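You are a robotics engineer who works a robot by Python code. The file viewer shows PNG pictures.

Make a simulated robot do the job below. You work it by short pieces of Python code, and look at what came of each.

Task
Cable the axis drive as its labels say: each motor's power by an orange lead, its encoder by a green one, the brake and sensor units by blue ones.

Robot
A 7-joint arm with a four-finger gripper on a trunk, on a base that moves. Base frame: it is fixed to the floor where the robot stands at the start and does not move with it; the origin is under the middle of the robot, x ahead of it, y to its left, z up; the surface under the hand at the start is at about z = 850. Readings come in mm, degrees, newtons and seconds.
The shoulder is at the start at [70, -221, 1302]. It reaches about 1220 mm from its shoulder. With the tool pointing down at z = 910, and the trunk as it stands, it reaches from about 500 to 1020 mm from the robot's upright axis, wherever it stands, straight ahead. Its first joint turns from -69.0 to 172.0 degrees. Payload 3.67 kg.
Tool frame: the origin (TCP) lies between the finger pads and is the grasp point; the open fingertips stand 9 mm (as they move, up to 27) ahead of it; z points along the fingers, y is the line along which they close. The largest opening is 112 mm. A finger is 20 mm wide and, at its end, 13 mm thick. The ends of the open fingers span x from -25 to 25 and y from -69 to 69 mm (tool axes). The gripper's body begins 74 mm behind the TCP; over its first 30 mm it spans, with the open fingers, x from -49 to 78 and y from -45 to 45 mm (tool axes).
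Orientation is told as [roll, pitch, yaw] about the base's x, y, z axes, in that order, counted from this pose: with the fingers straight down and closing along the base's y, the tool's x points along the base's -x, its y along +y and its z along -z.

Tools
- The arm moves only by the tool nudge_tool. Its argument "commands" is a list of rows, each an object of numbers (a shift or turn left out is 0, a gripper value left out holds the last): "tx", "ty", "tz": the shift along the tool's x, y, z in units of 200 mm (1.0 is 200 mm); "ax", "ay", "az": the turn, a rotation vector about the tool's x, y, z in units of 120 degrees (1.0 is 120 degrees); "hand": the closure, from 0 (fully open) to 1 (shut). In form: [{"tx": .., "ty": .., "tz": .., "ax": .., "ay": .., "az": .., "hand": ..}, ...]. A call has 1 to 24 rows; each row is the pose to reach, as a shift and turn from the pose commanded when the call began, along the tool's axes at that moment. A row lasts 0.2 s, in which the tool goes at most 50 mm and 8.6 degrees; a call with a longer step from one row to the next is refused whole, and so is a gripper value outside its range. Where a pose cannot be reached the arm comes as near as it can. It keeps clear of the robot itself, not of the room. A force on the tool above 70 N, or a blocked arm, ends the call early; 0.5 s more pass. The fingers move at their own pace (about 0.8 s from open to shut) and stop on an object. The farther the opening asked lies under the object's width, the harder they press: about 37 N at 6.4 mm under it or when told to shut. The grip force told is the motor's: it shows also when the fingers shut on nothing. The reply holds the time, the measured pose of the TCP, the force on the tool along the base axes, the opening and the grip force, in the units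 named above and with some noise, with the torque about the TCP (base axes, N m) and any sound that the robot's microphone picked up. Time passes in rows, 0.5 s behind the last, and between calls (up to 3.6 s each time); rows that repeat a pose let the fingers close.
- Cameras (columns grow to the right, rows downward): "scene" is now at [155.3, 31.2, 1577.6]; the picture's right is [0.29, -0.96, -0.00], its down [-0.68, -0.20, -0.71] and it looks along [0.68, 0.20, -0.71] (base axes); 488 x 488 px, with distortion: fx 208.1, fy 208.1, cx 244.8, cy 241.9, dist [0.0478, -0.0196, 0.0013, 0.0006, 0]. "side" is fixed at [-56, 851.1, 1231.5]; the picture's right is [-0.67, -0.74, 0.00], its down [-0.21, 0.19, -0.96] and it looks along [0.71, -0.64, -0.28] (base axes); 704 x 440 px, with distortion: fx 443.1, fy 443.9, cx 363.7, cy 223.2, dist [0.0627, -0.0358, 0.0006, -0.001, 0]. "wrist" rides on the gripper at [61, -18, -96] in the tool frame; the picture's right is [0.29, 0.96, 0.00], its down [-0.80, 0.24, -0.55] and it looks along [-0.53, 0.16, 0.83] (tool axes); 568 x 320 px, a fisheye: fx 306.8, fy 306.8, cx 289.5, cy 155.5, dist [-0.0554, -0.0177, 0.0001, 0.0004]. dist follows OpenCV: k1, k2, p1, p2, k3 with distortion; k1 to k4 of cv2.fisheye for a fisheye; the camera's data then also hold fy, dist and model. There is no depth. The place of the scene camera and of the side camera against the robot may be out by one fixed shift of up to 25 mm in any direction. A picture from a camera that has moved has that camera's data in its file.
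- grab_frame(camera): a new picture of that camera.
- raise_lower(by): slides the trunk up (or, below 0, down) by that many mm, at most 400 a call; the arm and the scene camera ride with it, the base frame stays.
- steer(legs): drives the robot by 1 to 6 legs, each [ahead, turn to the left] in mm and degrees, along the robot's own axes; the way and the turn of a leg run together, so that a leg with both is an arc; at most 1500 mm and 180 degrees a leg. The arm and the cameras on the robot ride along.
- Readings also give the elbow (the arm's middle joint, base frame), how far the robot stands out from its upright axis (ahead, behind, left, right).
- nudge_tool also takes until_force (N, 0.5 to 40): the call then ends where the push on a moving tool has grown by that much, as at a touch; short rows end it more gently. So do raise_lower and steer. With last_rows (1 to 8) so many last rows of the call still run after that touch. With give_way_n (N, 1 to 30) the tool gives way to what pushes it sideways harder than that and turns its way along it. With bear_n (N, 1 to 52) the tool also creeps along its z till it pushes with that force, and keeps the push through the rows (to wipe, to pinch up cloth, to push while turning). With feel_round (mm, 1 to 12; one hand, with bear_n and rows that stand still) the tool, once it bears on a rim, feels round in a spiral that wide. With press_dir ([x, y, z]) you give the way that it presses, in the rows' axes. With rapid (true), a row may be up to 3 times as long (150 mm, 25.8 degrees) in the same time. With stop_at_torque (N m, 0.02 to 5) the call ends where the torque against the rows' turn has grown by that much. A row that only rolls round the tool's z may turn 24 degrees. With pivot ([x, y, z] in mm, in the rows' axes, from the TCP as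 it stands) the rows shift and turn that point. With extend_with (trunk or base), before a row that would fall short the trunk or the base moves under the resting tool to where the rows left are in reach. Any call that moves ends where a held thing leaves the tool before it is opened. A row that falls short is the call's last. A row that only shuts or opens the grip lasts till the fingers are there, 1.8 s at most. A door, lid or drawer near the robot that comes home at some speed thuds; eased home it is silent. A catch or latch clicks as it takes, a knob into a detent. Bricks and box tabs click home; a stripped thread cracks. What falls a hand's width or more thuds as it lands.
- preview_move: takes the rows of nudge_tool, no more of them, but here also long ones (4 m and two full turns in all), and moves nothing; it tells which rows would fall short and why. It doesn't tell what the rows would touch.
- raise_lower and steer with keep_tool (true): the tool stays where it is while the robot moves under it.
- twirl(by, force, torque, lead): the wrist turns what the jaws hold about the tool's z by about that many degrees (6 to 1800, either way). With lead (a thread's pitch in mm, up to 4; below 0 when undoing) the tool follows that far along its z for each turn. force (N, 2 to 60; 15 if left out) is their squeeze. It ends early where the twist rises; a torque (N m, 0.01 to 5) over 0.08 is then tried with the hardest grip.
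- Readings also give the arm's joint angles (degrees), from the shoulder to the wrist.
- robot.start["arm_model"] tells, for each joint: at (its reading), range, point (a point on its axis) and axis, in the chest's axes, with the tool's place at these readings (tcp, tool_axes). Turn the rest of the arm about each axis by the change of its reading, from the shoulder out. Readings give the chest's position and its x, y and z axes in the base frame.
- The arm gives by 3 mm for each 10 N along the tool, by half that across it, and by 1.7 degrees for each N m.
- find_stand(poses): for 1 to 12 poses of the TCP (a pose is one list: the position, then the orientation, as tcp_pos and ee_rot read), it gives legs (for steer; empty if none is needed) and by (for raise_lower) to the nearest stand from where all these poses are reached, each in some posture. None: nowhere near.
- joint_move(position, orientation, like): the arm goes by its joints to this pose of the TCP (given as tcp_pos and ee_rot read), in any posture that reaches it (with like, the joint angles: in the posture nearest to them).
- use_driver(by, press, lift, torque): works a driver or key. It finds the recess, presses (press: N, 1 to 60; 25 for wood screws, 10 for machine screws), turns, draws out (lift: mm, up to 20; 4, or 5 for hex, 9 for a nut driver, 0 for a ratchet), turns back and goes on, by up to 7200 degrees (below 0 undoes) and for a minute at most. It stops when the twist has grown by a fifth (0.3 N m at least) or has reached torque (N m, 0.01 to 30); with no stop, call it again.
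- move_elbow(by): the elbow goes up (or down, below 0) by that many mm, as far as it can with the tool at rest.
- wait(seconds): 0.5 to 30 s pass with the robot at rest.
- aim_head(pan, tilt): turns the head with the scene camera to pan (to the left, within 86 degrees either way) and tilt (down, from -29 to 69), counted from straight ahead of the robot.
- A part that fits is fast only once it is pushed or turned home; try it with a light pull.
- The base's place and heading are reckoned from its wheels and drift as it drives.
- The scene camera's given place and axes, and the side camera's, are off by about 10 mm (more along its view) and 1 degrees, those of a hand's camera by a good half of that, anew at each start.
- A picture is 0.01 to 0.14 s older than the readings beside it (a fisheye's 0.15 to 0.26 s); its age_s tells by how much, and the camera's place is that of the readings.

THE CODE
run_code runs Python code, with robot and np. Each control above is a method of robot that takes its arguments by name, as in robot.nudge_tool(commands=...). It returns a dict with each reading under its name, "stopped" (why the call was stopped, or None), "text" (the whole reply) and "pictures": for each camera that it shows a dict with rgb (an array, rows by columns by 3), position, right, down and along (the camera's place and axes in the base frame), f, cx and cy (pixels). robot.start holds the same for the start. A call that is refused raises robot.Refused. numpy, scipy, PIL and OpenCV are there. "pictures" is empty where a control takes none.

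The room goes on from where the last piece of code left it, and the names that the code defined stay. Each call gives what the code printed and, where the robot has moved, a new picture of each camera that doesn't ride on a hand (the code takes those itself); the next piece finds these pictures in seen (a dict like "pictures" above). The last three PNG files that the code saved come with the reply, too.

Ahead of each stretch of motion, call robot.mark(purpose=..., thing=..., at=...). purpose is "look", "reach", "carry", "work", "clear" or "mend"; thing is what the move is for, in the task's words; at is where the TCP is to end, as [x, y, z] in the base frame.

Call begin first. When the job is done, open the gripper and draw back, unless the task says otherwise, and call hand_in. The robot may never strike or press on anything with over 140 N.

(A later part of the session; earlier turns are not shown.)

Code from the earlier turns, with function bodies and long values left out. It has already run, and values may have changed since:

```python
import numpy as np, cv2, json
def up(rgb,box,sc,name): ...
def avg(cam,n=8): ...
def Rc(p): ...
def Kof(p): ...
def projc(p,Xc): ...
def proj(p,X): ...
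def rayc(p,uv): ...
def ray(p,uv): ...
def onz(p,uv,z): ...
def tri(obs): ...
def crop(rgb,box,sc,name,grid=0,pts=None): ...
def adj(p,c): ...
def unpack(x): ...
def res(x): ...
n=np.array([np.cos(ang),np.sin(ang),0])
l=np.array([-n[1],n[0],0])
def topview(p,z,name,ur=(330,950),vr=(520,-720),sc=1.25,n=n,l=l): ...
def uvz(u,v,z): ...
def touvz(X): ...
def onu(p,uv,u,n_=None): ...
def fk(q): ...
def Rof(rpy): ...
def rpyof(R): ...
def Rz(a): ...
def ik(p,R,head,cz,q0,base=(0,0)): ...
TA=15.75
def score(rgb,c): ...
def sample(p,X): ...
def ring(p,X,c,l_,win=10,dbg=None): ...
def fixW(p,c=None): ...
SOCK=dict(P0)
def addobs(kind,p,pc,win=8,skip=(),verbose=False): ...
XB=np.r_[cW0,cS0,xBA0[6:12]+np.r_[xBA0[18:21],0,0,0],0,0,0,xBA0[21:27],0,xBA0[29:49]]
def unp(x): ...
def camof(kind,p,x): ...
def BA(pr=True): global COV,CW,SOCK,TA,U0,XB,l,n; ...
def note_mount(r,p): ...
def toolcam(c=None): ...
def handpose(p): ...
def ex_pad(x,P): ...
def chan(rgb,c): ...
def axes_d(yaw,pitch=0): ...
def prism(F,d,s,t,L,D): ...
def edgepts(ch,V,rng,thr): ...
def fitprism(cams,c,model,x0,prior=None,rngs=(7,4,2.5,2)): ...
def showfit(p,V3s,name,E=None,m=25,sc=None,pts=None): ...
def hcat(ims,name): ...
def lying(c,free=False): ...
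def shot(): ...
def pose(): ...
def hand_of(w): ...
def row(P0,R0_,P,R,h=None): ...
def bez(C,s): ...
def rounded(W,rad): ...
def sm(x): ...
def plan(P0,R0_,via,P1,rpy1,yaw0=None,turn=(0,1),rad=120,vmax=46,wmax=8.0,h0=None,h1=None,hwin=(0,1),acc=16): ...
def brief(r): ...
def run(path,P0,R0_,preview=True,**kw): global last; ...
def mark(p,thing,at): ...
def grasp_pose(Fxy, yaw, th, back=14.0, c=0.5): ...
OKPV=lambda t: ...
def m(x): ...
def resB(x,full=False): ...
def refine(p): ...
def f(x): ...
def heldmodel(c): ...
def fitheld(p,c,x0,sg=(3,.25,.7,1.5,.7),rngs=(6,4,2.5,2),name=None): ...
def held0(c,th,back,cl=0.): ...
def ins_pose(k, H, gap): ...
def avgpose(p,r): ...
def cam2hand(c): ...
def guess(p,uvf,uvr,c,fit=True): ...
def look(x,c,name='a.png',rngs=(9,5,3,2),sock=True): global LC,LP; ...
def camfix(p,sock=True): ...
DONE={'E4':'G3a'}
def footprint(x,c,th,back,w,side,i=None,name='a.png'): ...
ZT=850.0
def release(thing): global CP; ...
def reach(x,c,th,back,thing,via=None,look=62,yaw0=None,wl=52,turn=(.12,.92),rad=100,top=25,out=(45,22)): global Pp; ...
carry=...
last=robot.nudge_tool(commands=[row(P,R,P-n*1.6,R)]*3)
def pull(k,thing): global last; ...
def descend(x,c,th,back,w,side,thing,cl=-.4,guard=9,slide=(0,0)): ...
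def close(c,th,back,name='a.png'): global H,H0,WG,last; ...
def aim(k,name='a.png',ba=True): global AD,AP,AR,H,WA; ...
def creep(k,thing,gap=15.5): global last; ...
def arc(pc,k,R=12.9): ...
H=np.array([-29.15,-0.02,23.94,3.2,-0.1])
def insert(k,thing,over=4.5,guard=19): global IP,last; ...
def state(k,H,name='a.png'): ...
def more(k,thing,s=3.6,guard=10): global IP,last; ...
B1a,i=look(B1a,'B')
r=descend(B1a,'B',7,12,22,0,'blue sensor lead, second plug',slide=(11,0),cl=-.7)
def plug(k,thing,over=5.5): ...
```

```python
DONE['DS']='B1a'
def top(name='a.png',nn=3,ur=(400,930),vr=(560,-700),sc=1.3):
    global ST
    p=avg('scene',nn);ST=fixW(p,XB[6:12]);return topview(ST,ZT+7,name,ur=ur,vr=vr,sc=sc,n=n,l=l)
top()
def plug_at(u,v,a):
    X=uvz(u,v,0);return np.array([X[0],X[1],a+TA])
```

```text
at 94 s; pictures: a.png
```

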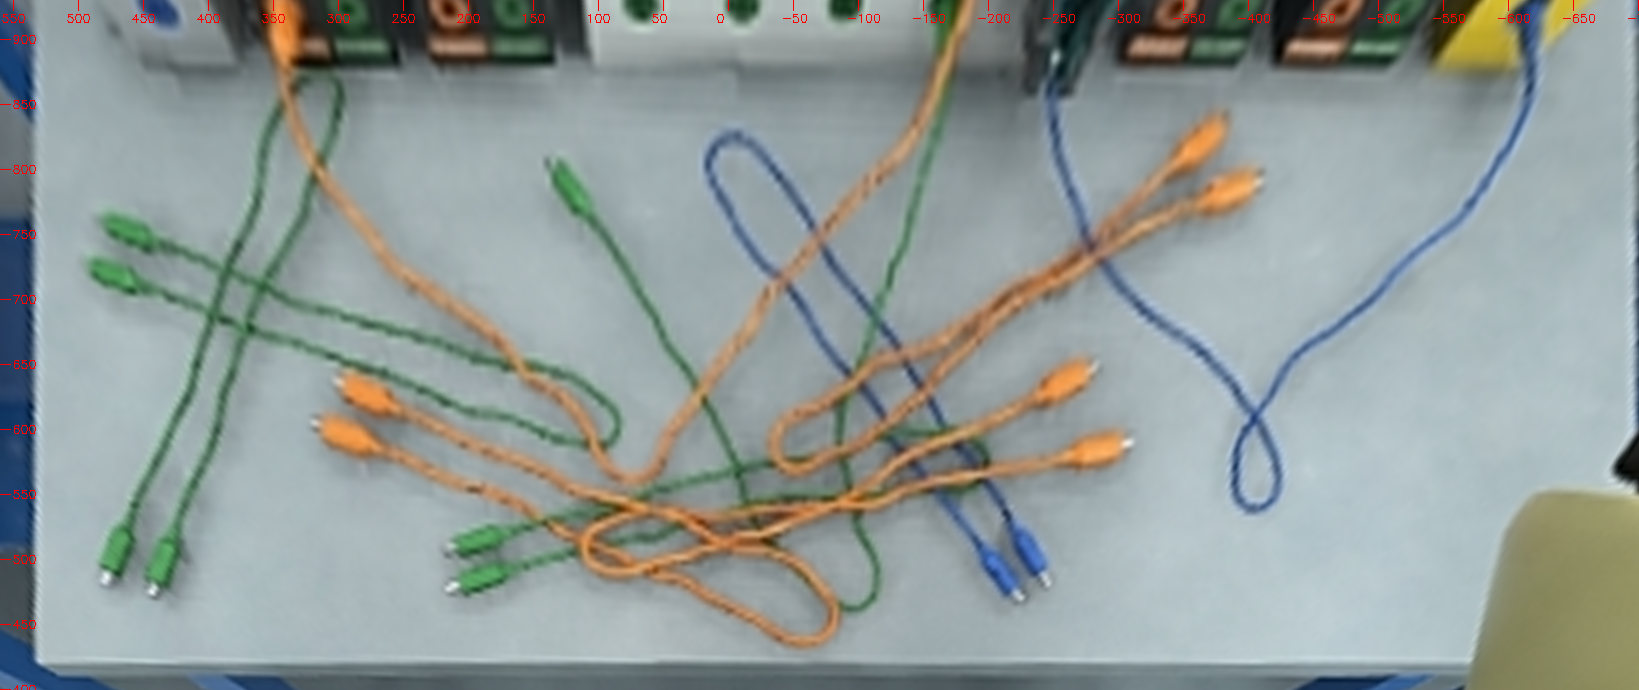

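```python
O3b=plug_at(792,-405,-68);O3a=plug_at(834,-378,-45)
release('blue plug in SENSOR on the drive')
reach(O3b,'O',4,6,'orange power lead for motor 4, first plug',out=(55,25),top=None,via=[uvz(775,-340,968)],turn=(.1,.95))
O3b,i=look(O3b,'O');footprint(O3b,'O',4,6,27,0)
```

```text
t 95.9 stop None uvz [ 831.5  -231.41  947.8 ] rot [-0.3, -7.0, 15.7] F(uvz) [-0.17  0.15 -0.2 ] T [-0.03, 0.01, 0.01] w 24.0 g 0.0 q [129.6, 23.3, -4.2, 101.1, -31.1, -21.3, 22.7] chest 1300.8
   >> joints allow a turn about the tool's z of: [230.0, -220.0]
t 98.8 stop None uvz [ 782.67 -375.91  940.1 ] rot [-0.2, -3.7, -52.2] F(uvz) [-0.97 -0.14 -0.1 ] T [-0.02, 0.01, -0.01] w 52.0 g 0.1 q [130.5, 22.9, -19.8, 102.2, -5.2, -22.5, 58.4] chest 1301.0
   >> joints allow a turn about the tool's z of: [170.0, -280.0]
sockets ['M4P', 'M2E'] corr [ 0.47  0.25  0.08  0.02 -0.01  0.01]
plug [ 786.24 -397.7 ] -68.3 moved [-7.51  5.49 -0.27] 101 93
at 99 s; pictures: scene, side, a.png
```

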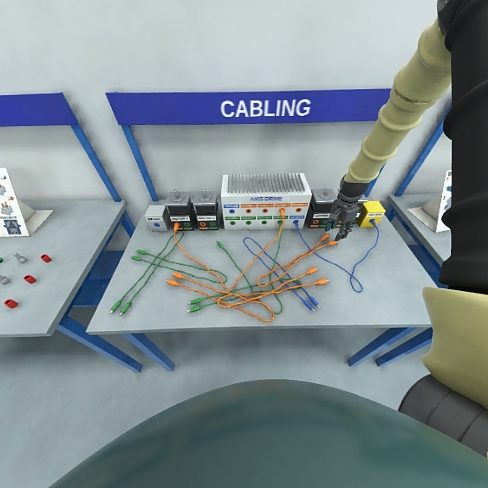

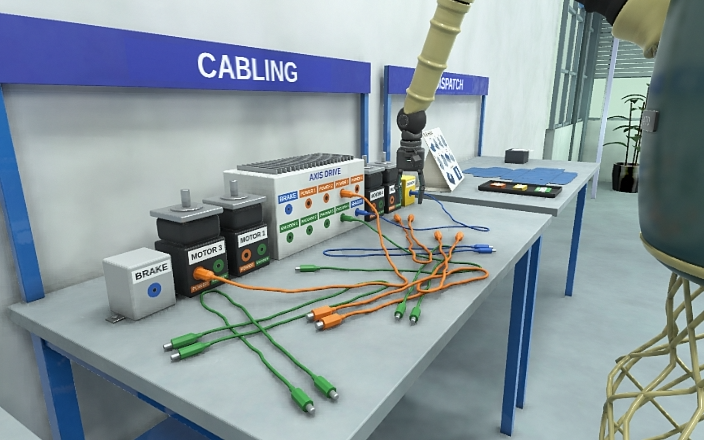

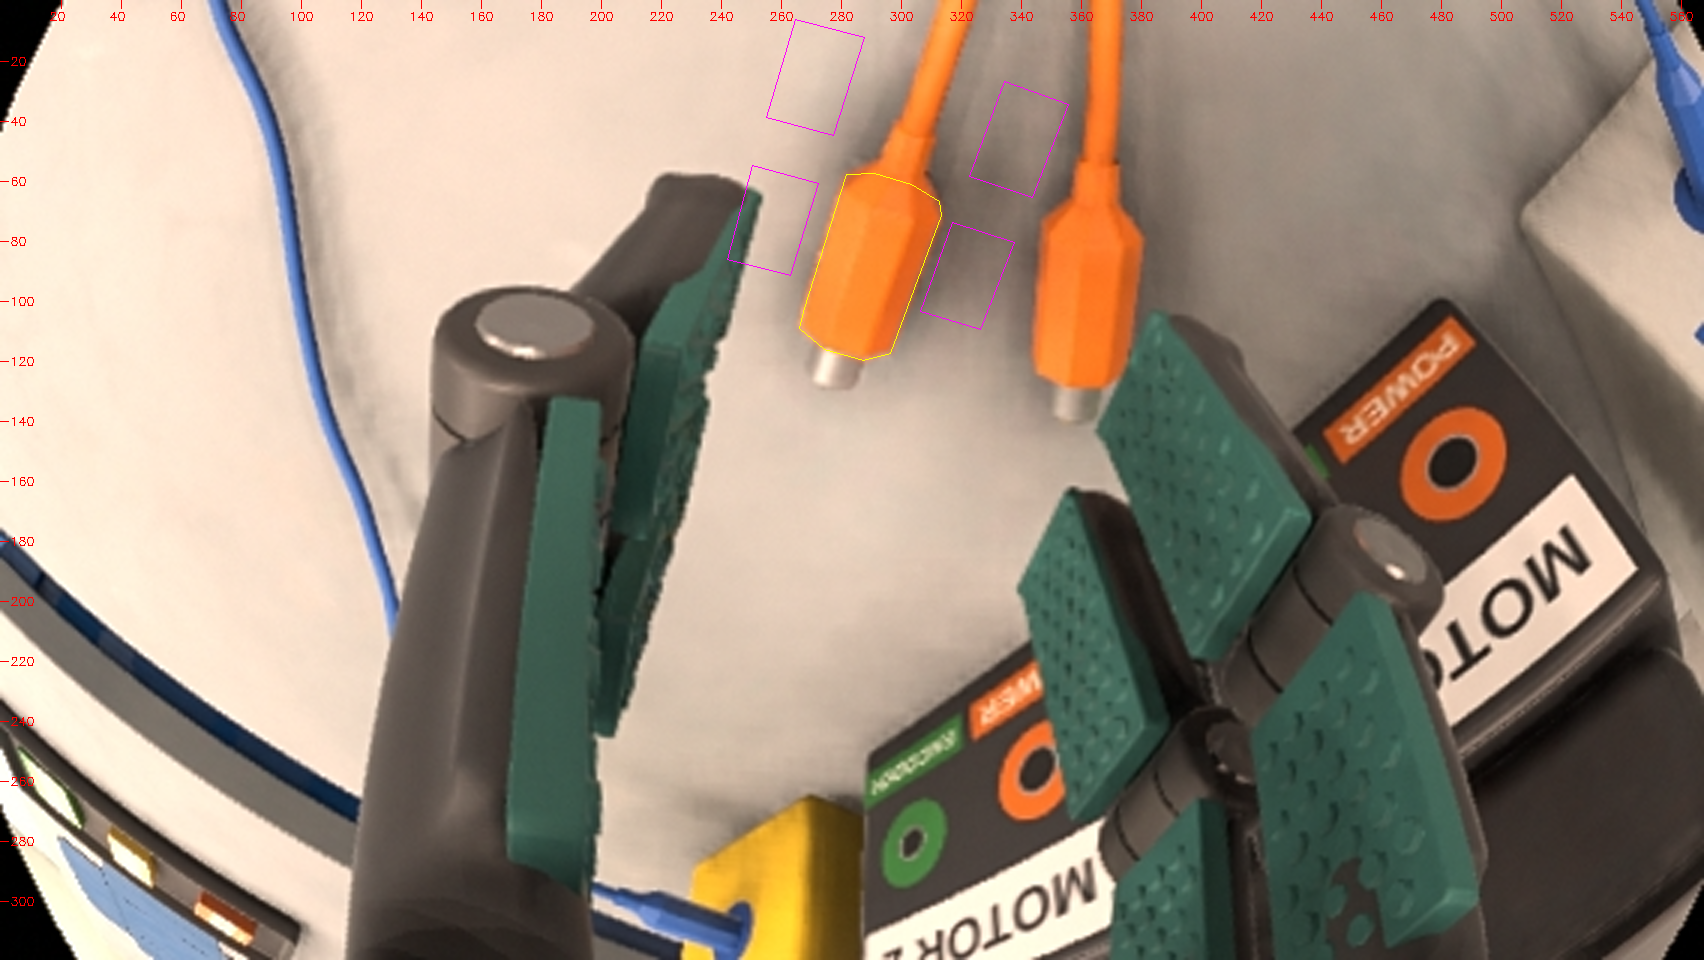

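```python
O3a=guess(LC,(359,124),(363,72),'O')
r=descend(O3b,'O',4,6,26,0,'orange power lead for motor 4, first plug')
if not r['stopped'] and close('O',4,6,'b.png'):
    carry('P4','orange power lead to POWER 4',lift=(-5,10,110),app=(35,8),turn=(.15,.88),rad=70)
    aim('P4')
```

```text
guess [ 827.16 -373.04] -50.23082187881 98 90
t 101.9 stop None uvz [ 773.2  -367.04  878.9 ] rot [0.1, -3.9, -52.6] F(uvz) [-0.04  0.22  1.2 ] T [-0.01, -0.03, 0.02] w 26.2 g 0.1 q [124.5, 23.6, -17.6, 101.6, -4.0, -17.4, 58.6] chest 1301.0
   >> joints allow a turn about the tool's z of: [170.0, -280.0]
z err 0.22283317927758617
t 102.5 stop None uvz [ 772.7  -367.73  879.1 ] rot [-0.1, -4.2, -52.6] F(uvz) [-0.42 -0.4   0.4 ] T [-0.01, 0.02, 0.0] w 18.4 g 36.2 q [124.4, 23.2, -17.8, 101.7, -4.0, -17.3, 58.8] chest 1301.0
   >> mean force: [-0.26, 0.01, -0.12]
   >> joints allow a turn about the tool's z of: [170.0, -280.0]
held [-31.08  -0.18  22.47   4.98  -0.4 ] expected [-31.38   0.    22.22   4.     0.  ] 42 42
t 105.7 stop None uvz [ 826.32 -231.    988.3 ] rot [0.5, -5.3, 15.7] F(uvz) [ 0.37 -0.52  0.4 ] T [0.0, 0.03, -0.02] w 18.8 g 37.4 q [134.0, 24.4, -3.9, 102.1, -30.2, -26.2, 21.1] chest 1300.9
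   >> joints allow a turn about the tool's z of: [230.0, -220.0]
sockets ['DB', 'P1', 'E2', 'M4P', 'M4E', 'M2P', 'M2E'] corr [-0.2   0.06 -0.39 -0.05  0.01  0.04]
held [-30.79  -0.13  22.44   4.86  -0.39] change [ 0.29  0.05 -0.02 -0.12  0.01] 43 43 arc (array([-0.06,  0.03]), 55, 56)
to go (u,v,z) [23.78 -0.64 -1.03] rot [ 0.37 -5.29 15.74] want [ 0.   -4.86 15.97]
at 106 s; pictures: scene, side, b.png, a.png
```

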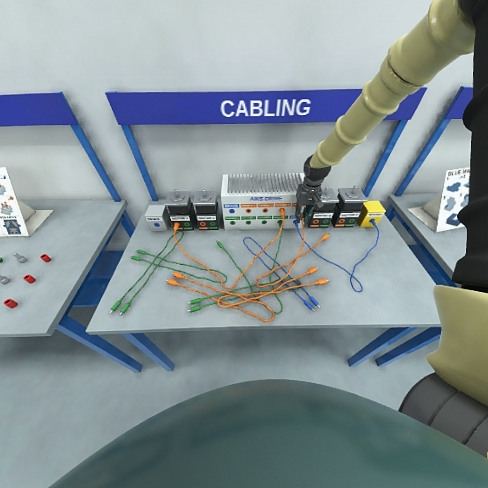

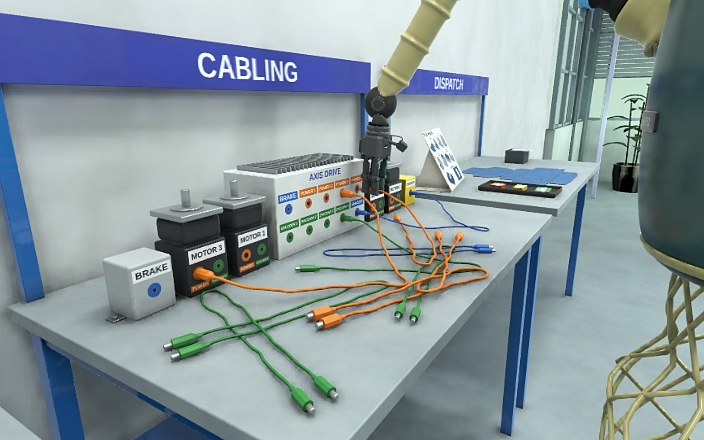

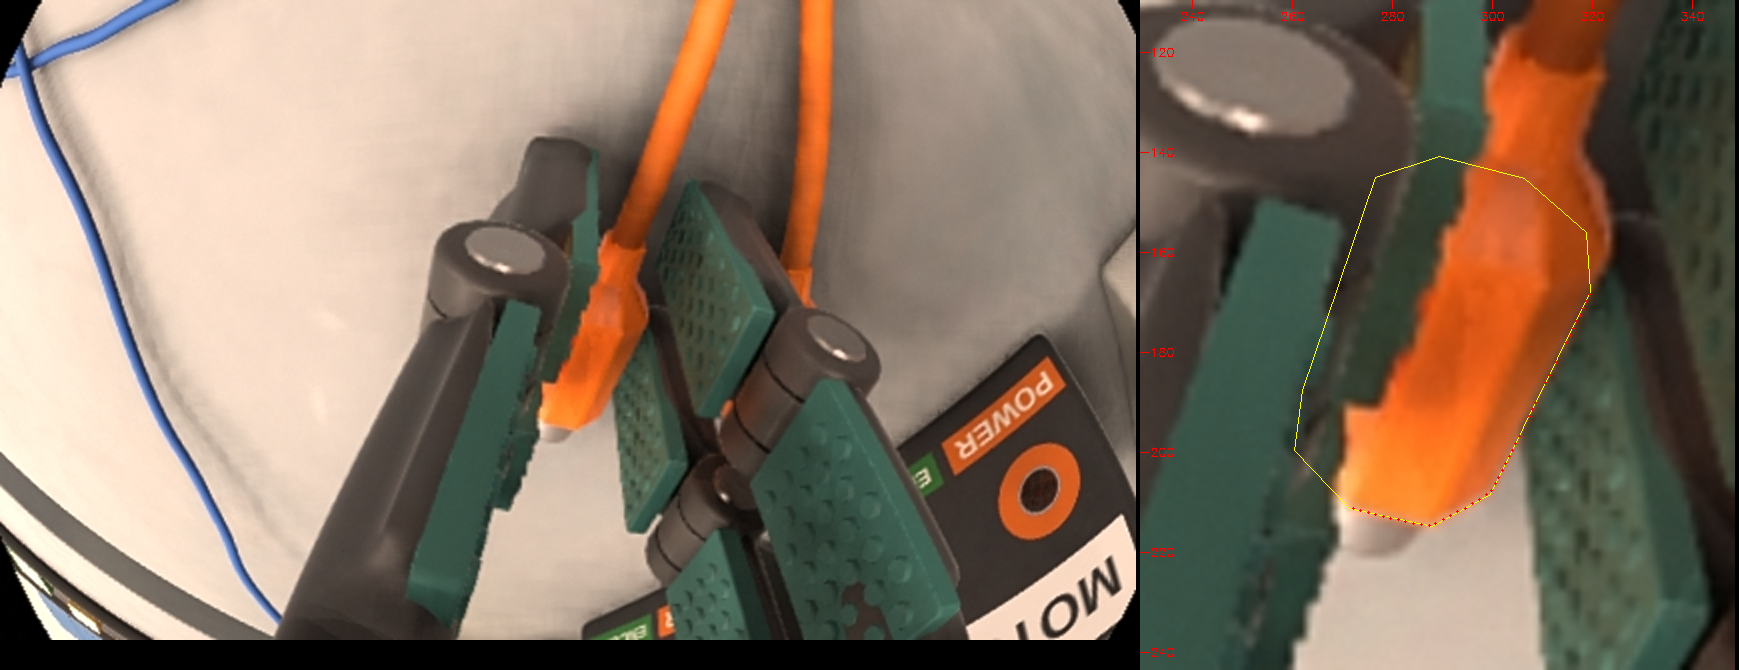

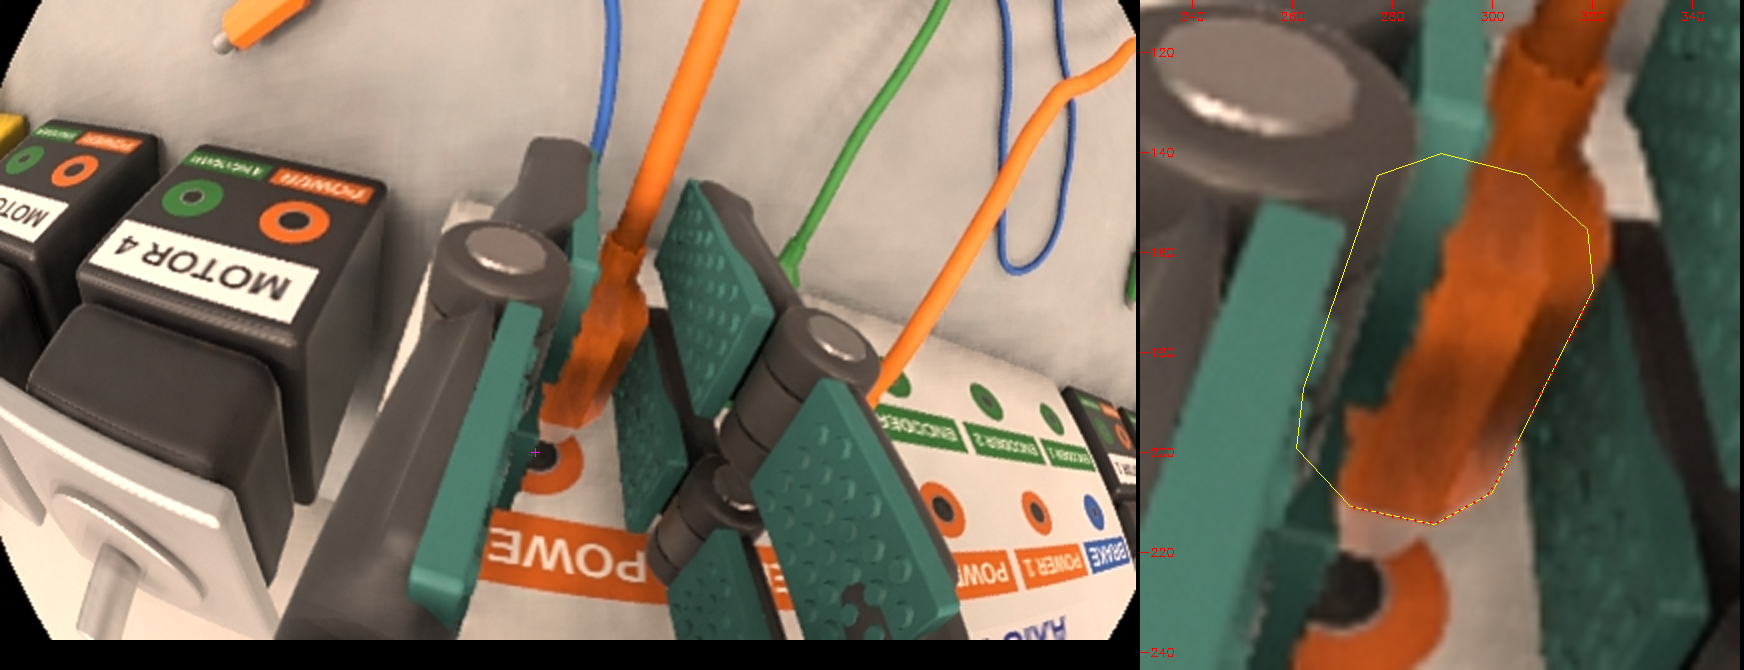

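```python
if plug('P4','orange plug into POWER 4'):
    DONE['P4']='O3b'
    O3a=guess(camfix(WA),(115,18),(148,0),'O',fit=False)*0+O3a
    release('orange plug in POWER 4')
    reach(O3a,'O',9,9,'orange power lead for motor 4, second plug',out=(35,12),top=None,via=[uvz(795,-325,1005)],turn=(.15,.92))
    O3a,i=look(O3a,'O');footprint(O3a,'O',9,9,27,0)
```

```text
t 109.2 stop stopped in row 14: the force on the tool changed by as much as was asked; the commanded pose now lies on the row's line, as far along as the tool got uvz [ 849.64 -232.24  986.6 ] rot [0.4, -4.7, 16.0] F(uvz) [-4.4  0.6  1.5] T [0.02, -0.05, 0.0] w 18.4 g 36.6 q [132.2, 25.2, -2.4, 98.0, -29.3, -29.4, 19.5] chest 1301.6
   >> joints allow a turn about the tool's z of: [220.0, -220.0]
   >> heard: snap
   >> stopped in row 14: the force on the tool changed by as much as was asked; the commanded pose now lies on the row's line, as far along as the tool got
sockets ['P1', 'P2', 'E2', 'M4P', 'M4E', 'M2P', 'M2E'] corr [ 0.64  0.15  0.48  0.05 -0.01 -0.07]
held [-30.55  -0.11  22.42   5.1   -0.54] 21 20 front-socket [-0.73 -0.09  0.73] rot [ 0.43 -4.79 15.88] chest [0.6, -0.4, 1301.6]
t 110.1 stop None uvz [ 849.6  -231.29  987.5 ] rot [0.5, -5.5, 15.6] F(uvz) [ 8.45  0.14 -1.9 ] T [0.01, -0.12, -0.05] w 18.4 g 36.3 q [132.6, 24.9, -2.9, 98.9, -29.5, -27.9, 20.0] chest 1300.0
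   >> mean force: [8.25, 1.52, -1.98]
   >> joints allow a turn about the tool's z of: [220.0, -220.0]
mean force uvz [ 8.36 -0.75 -1.98]
sockets ['M1E', 'DB', 'P1', 'P2', 'E1', 'E2', 'M4P', 'M4E', 'M2P', 'M2E'] corr [ 0.5   0.29 -0.12 -0.03 -0.03  0.1 ]
held [-30.67  -0.09  22.37   4.9   -0.42] 18 18 front-socket [-0.78 -0.06  0.71] rot [ 0.46 -5.56 15.75] chest [1.7, -0.8, 1300.0]
HOME
sockets ['DB', 'P1', 'E2', 'M4P', 'M4E', 'M2P', 'M2E'] corr [-11.59  -2.68  -0.01  -0.11   0.02   0.04]
t 112.8 stop None uvz [ 840.41 -231.12 1015.3 ] rot [0.2, -5.1, 15.8] F(uvz) [ 0.37 -0.52  0.6 ] T [-0.04, -0.01, -0.05] w 29.4 g 0.1 q [135.7, 24.4, -3.7, 100.7, -29.0, -29.6, 19.8] chest 1300.0
   >> joints allow a turn about the tool's z of: [220.0, -220.0]
t 115.5 stop None uvz [ 803.55 -344.69  941.5 ] rot [0.0, -8.7, -34.7] F(uvz) [ 0.72 -1.14  0.1 ] T [0.01, 0.0, -0.01] w 51.8 g 0.0 q [129.6, 19.1, -18.0, 103.2, -11.2, -17.4, 50.7] chest 1299.8
   >> joints allow a turn about the tool's z of: [190.0, -270.0]
sockets ['M2P'] corr [ 0.66  0.51  0.4   0.   -0.04  0.04]
plug [ 826.75 -372.93] -50.1 moved [-0.35  0.44  0.12] 98 92
at 115 s; pictures: scene, side, a.png
```

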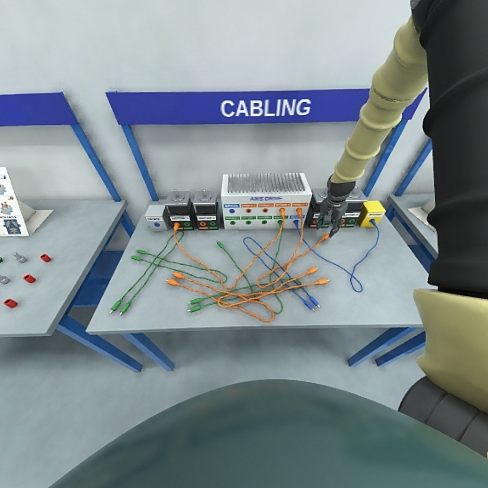

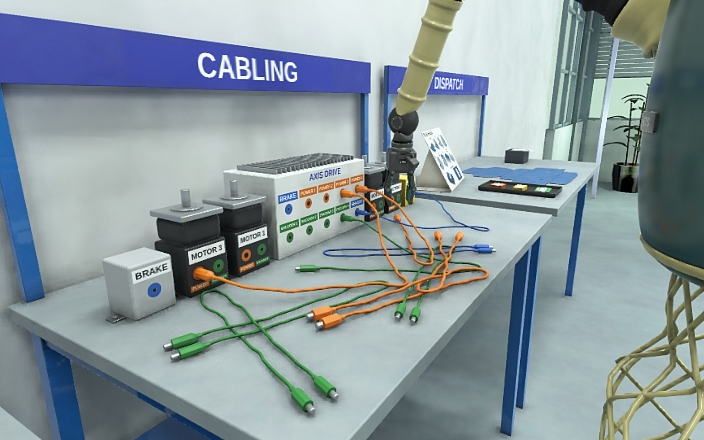

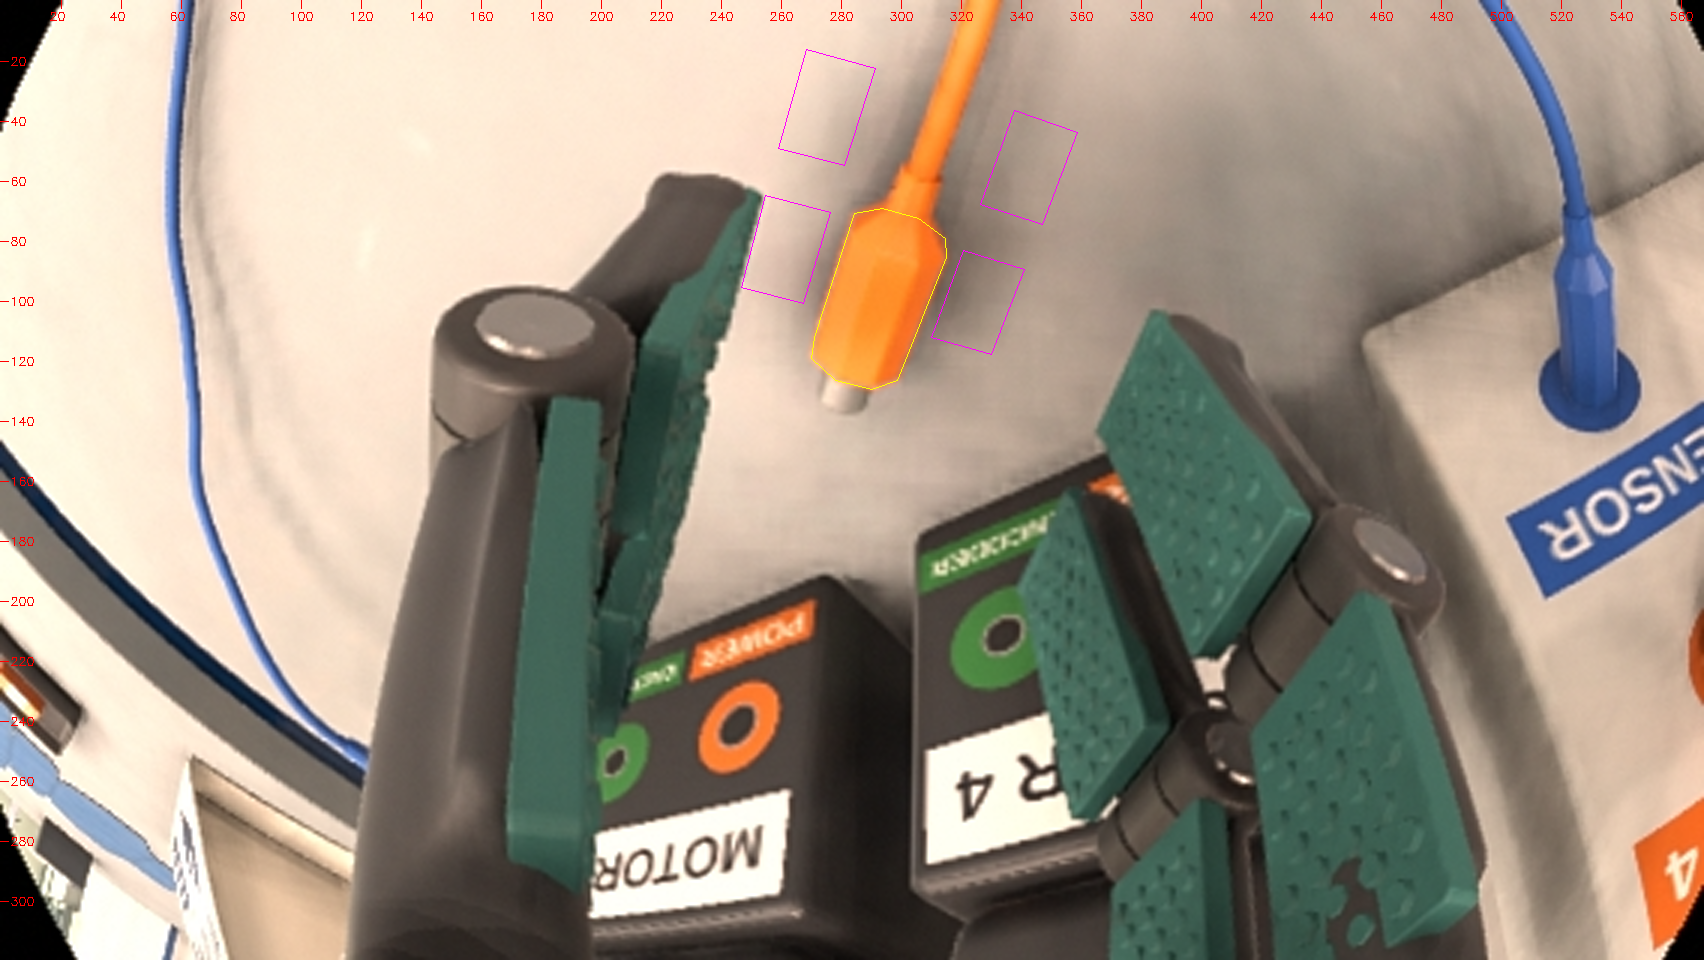

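```python
def pull(k,thing):
    global last
    P,R,F=IP;f=max(0,-(np.array(last['contact_force'])@n));s=.5*f+1.3
    mark('work',thing+', light pull',P-n*1)
    last=robot.nudge_tool(commands=[row(P,R,P-n*a,R) for a in (s*.5,s,s,s)]);brief(last)
    print('mean force uvz',touvz(np.array(last['mean force']))[0])
    p,c,P2,R2,H2,F2=state(k,H)
    return (F2-SOCK[k])@n>-1.8
r=descend(O3a,'O',9,9,26,0,'orange power lead for motor 4, second plug')
if not r['stopped'] and close('O',9,9,'b.png'):
    carry('M4P','orange power lead to MOTOR 4 POWER',lift=(-4,3,40),app=(14,1),turn=(.15,.95),rad=25)
    aim('M4P')
```

```text
t 118.6 stop None uvz [ 801.45 -345.14  879.5 ] rot [-0.2, -8.9, -34.6] F(uvz) [ 0.3   0.33 -1.  ] T [-0.03, 0.04, 0.04] w 26.3 g 0.0 q [123.3, 19.7, -16.6, 101.0, -10.4, -13.7, 50.7] chest 1299.8
   >> joints allow a turn about the tool's z of: [190.0, -270.0]
z err -1.073522158312585
t 119.2 stop None uvz [ 801.16 -345.06  879.3 ] rot [-0.2, -8.9, -34.6] F(uvz) [ 0.   -0.73  0.5 ] T [-0.04, 0.0, -0.05] w 18.7 g 37.1 q [123.3, 19.7, -16.6, 101.1, -10.4, -13.7, 50.7] chest 1299.8
   >> mean force: [-0.03, -0.12, -0.25]
   >> joints allow a turn about the tool's z of: [190.0, -270.0]
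held [-34.47  -0.28  27.94   9.45  -0.15] expected [-34.09   0.    27.55   9.     0.  ] 31 31
t 121.8 stop None uvz [ 821.25 -325.13  918.7 ] rot [0.0, -9.7, 15.6] F(uvz) [ 0.56  0.15 -0.2 ] T [-0.01, -0.01, -0.01] w 18.7 g 37.0 q [130.1, 30.7, -9.1, 101.8, -35.7, -16.0, 18.8] chest 1300.1
   >> joints allow a turn about the tool's z of: [240.0, -220.0]
sockets ['E3', 'M2P', 'M2E'] corr [ 0.17  0.03 -0.   -0.01 -0.01 -0.  ]
held [-34.19  -0.14  27.81   9.15  -0.09] change [ 0.27  0.14 -0.12 -0.3   0.06] 33 30 arc (array([ 0.21, -0.17]), 52, 54)
to go (u,v,z) [23.25  0.51 -3.22] rot [ 0.02 -9.75 15.6 ] want [ 0.   -9.15 15.68]
at 122 s; pictures: scene, side, b.png, a.png
```

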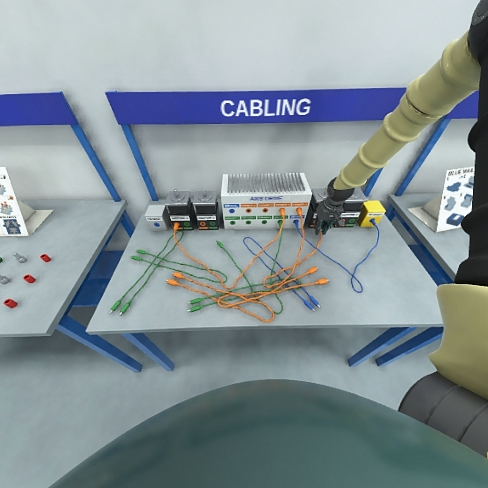

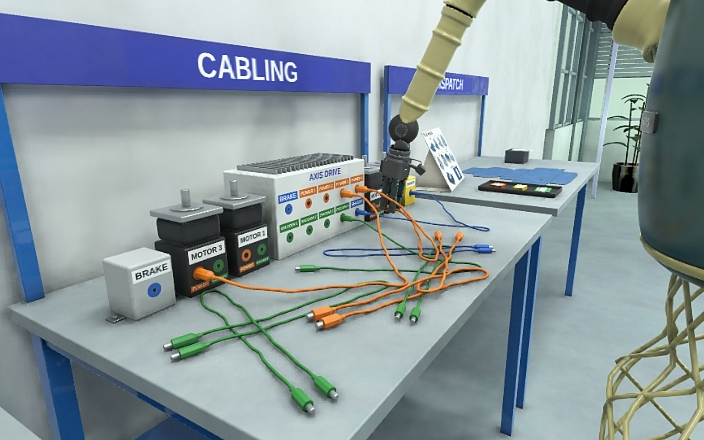

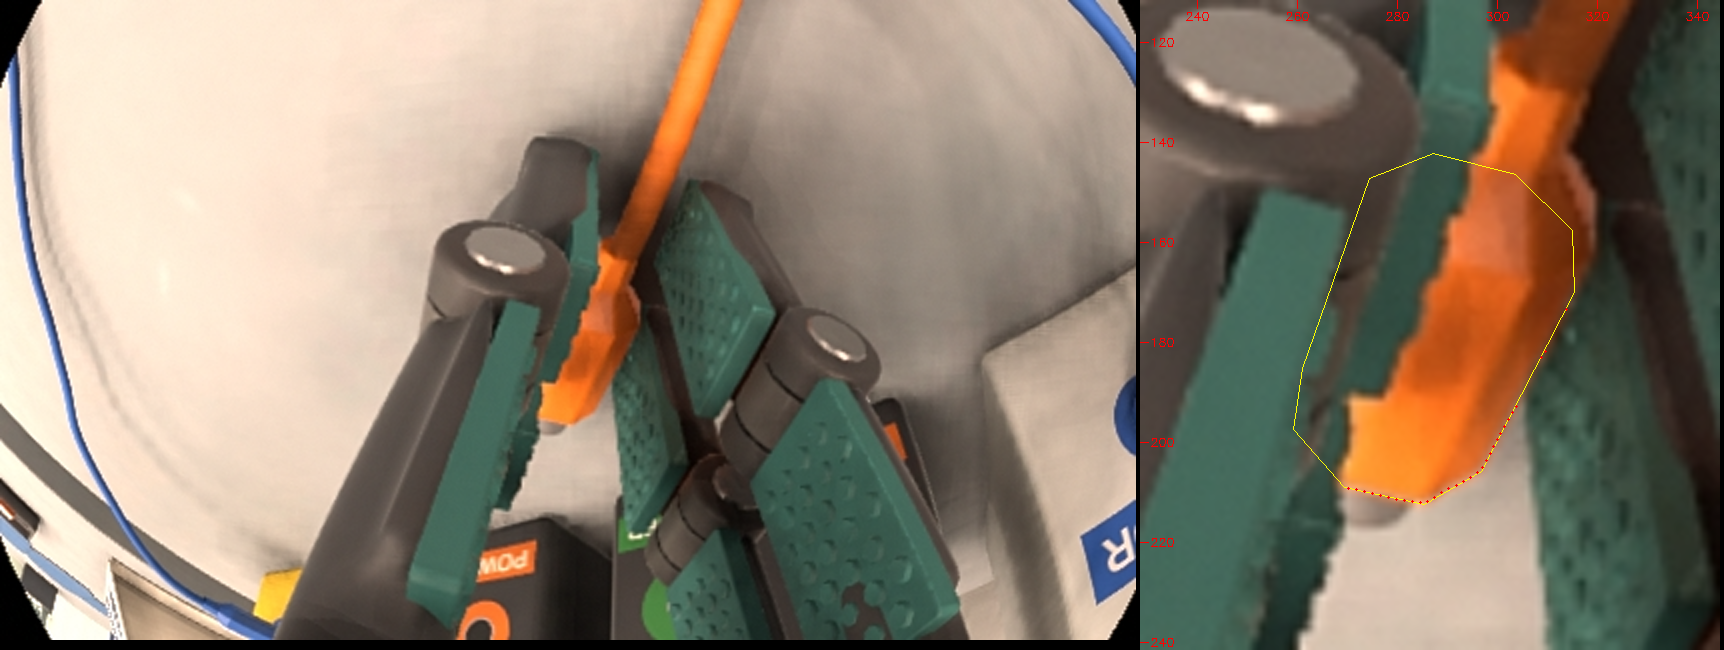

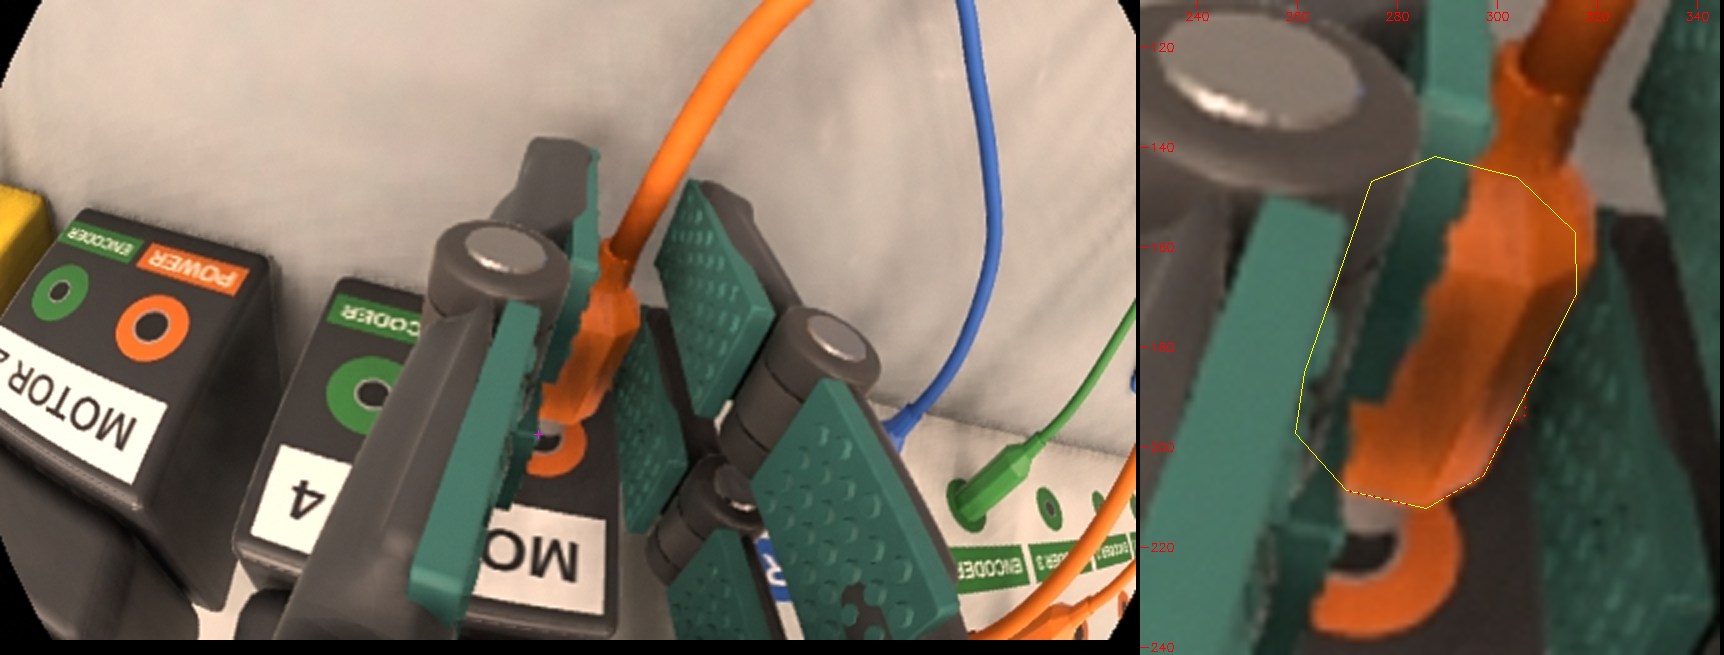

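```python
if plug('M4P','orange plug into MOTOR 4 POWER'): DONE['M4P']='O3a'
top('b.png')
```

```text
t 124.7 stop None uvz [ 844.77 -325.26  917.5 ] rot [-0.2, -8.9, 15.6] F(uvz) [-13.74  -0.11  -1.8 ] T [-0.1, 0.33, -0.06] w 18.7 g 37.0 q [128.1, 31.6, -6.7, 97.5, -34.9, -19.7, 17.4] chest 1299.7
   >> joints allow a turn about the tool's z of: [240.0, -210.0]
   >> heard: snap
sockets ['E2', 'E3', 'M2P', 'M2E'] corr [ 0.21  0.51 -0.26  0.04  0.01 -0.  ]
held [-34.12  -0.16  27.82   9.7   -0.23] 20 19 front-socket [-0.51  0.28  0.31] rot [-0.12 -8.86 15.55] chest [-0.4, -1.1, 1299.7]
t 125.7 stop None uvz [ 844.2  -324.69  916.4 ] rot [-0.1, -9.7, 15.7] F(uvz) [ 7.02 -1.65 -3.4 ] T [0.0, -0.01, -0.11] w 18.7 g 37.0 q [128.5, 31.2, -7.4, 98.4, -35.0, -18.0, 17.8] chest 1300.0
   >> mean force: [5.73, -1.09, -2.32]
   >> joints allow a turn about the tool's z of: [240.0, -210.0]
mean force uvz [ 5.23 -2.59 -2.32]
sockets ['M2P', 'M2E'] corr [ 0.08  0.37 -0.12  0.01  0.    0.01]
held [-34.22  -0.19  27.9    9.87  -0.34] 27 26 front-socket [-1.25  0.33  0.33] rot [-0.1  -9.7  15.65] chest [2.3, -1.5, 1300.0]
HOME
at 126 s; pictures: scene, side, a.png, b.png
```

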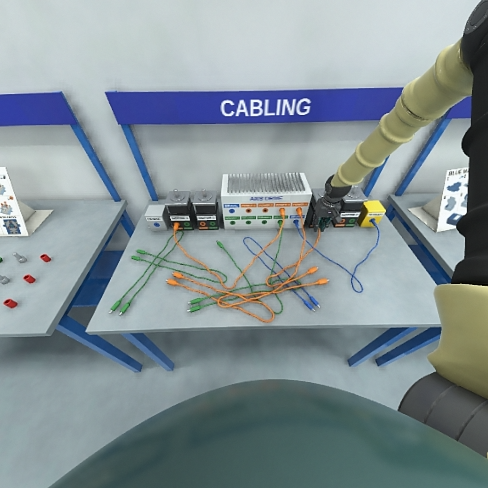

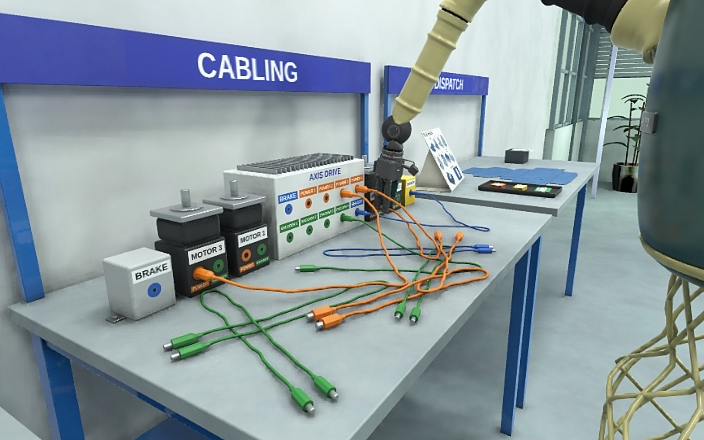

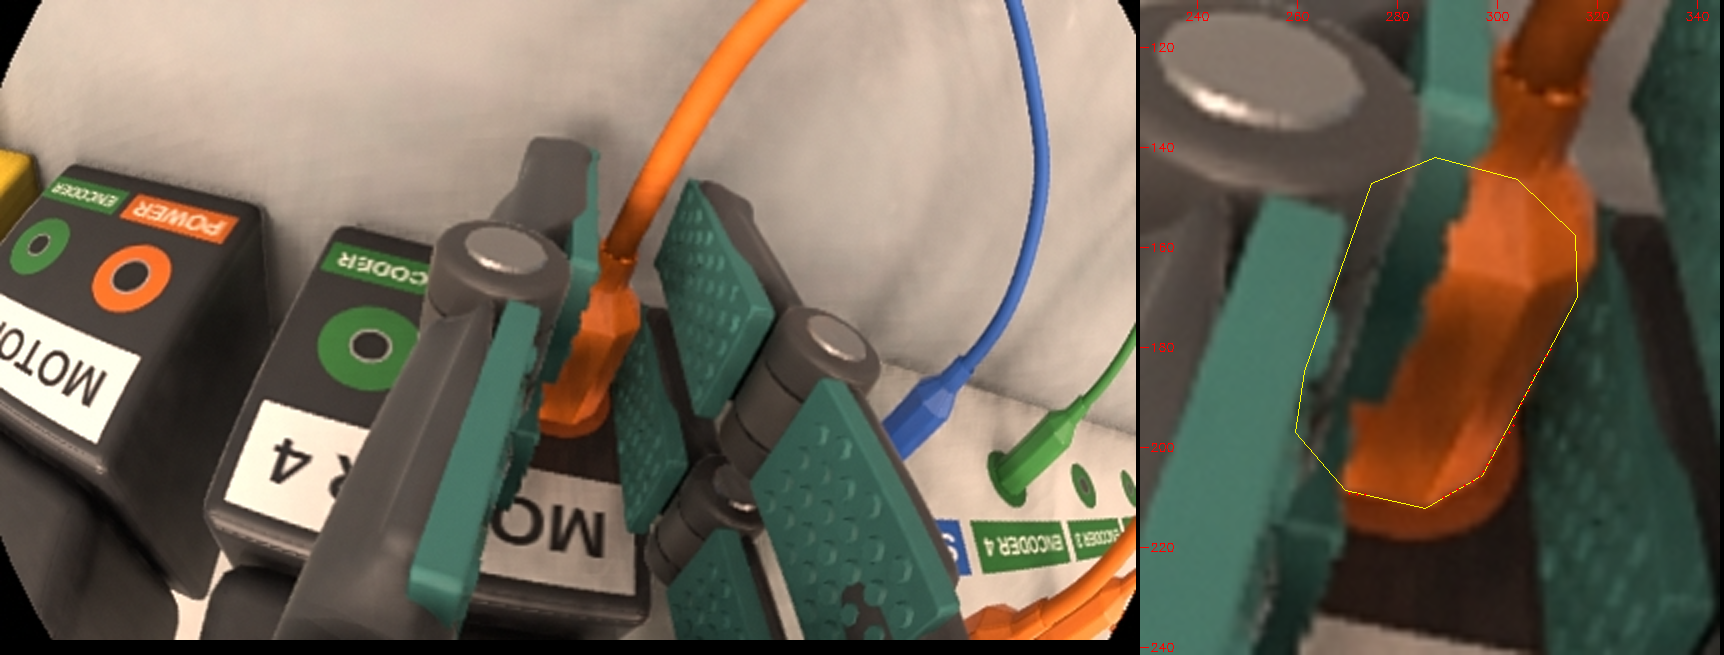

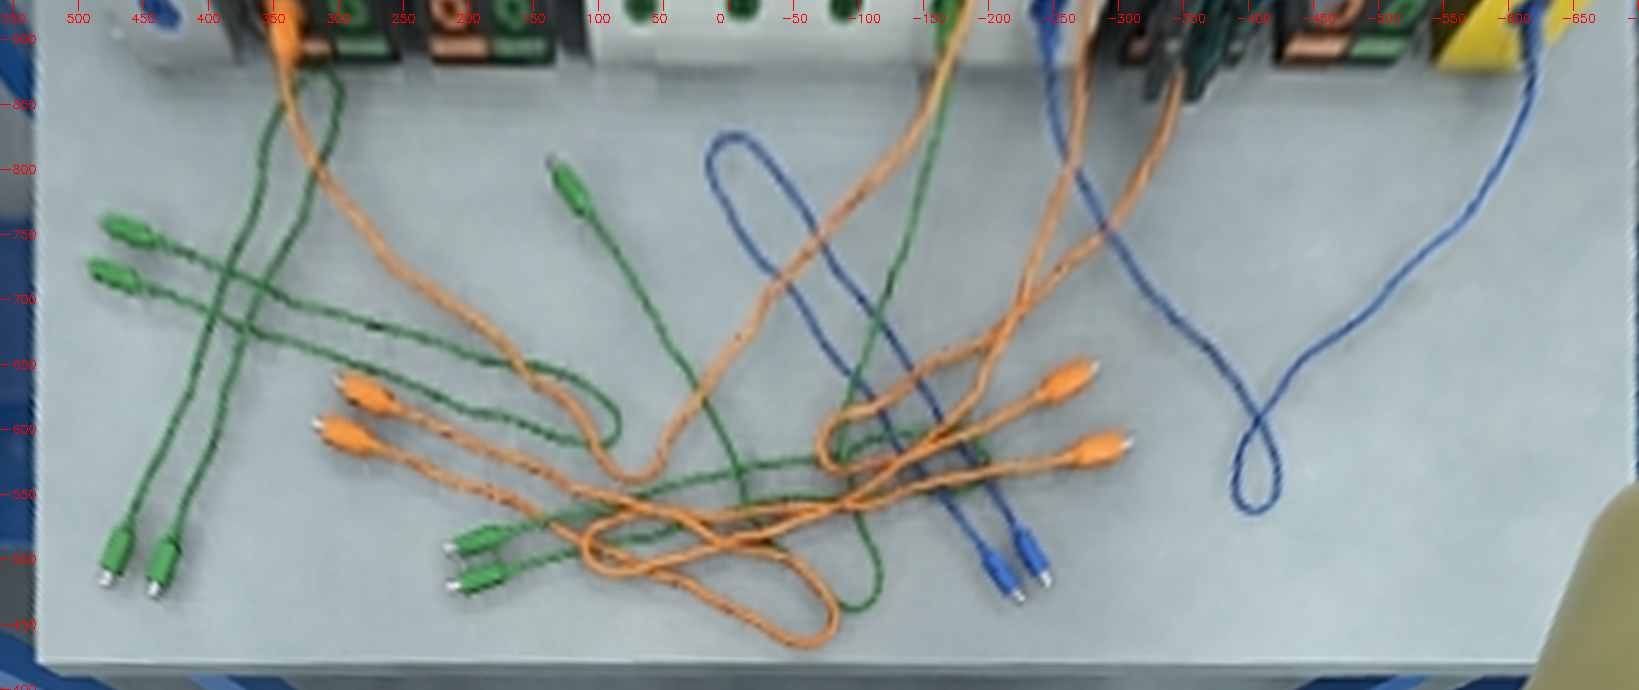

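```python
G3b=plug_at(799,129,34)
release('orange plug in MOTOR 4 POWER')
reach(G3b,'G',7,12,'green encoder lead for motor 4, second plug',out=(65,60),top=50,via=[uvz(750,-200,1025)],turn=(.15,.92))
G3b,i=look(G3b,'G');footprint(G3b,'G',7,12,23,0)
```

```text
t 128.2 stop None uvz [ 835.56 -325.91  943.3 ] rot [-0.1, -9.7, 15.6] F(uvz) [ 0.22  0.04 -0.9 ] T [0.01, -0.01, 0.01] w 29.7 g 0.0 q [131.8, 30.7, -8.6, 100.6, -34.6, -19.0, 17.7] chest 1298.8
   >> joints allow a turn about the tool's z of: [240.0, -210.0]
t 131.7 stop None uvz [763.82 108.03 939.3 ] rot [0.1, -7.0, 49.9] F(uvz) [-0.48  0.13 -0.1 ] T [0.03, -0.03, -0.02] w 52.1 g 0.1 q [125.0, 2.7, 14.7, 101.2, -34.4, -21.3, 18.7] chest 1298.8
   >> joints allow a turn about the tool's z of: [180.0, -220.0]
sockets ['M3E', 'M1P', 'M1E', 'DB', 'E1', 'E2'] corr [ 0.23 -0.45  0.12 -0.01 -0.01 -0.  ]
plug [797.41 130.39] 35.7 moved [-1.91  0.91  1.67] 86 81
at 132 s; pictures: scene, side, a.png
```

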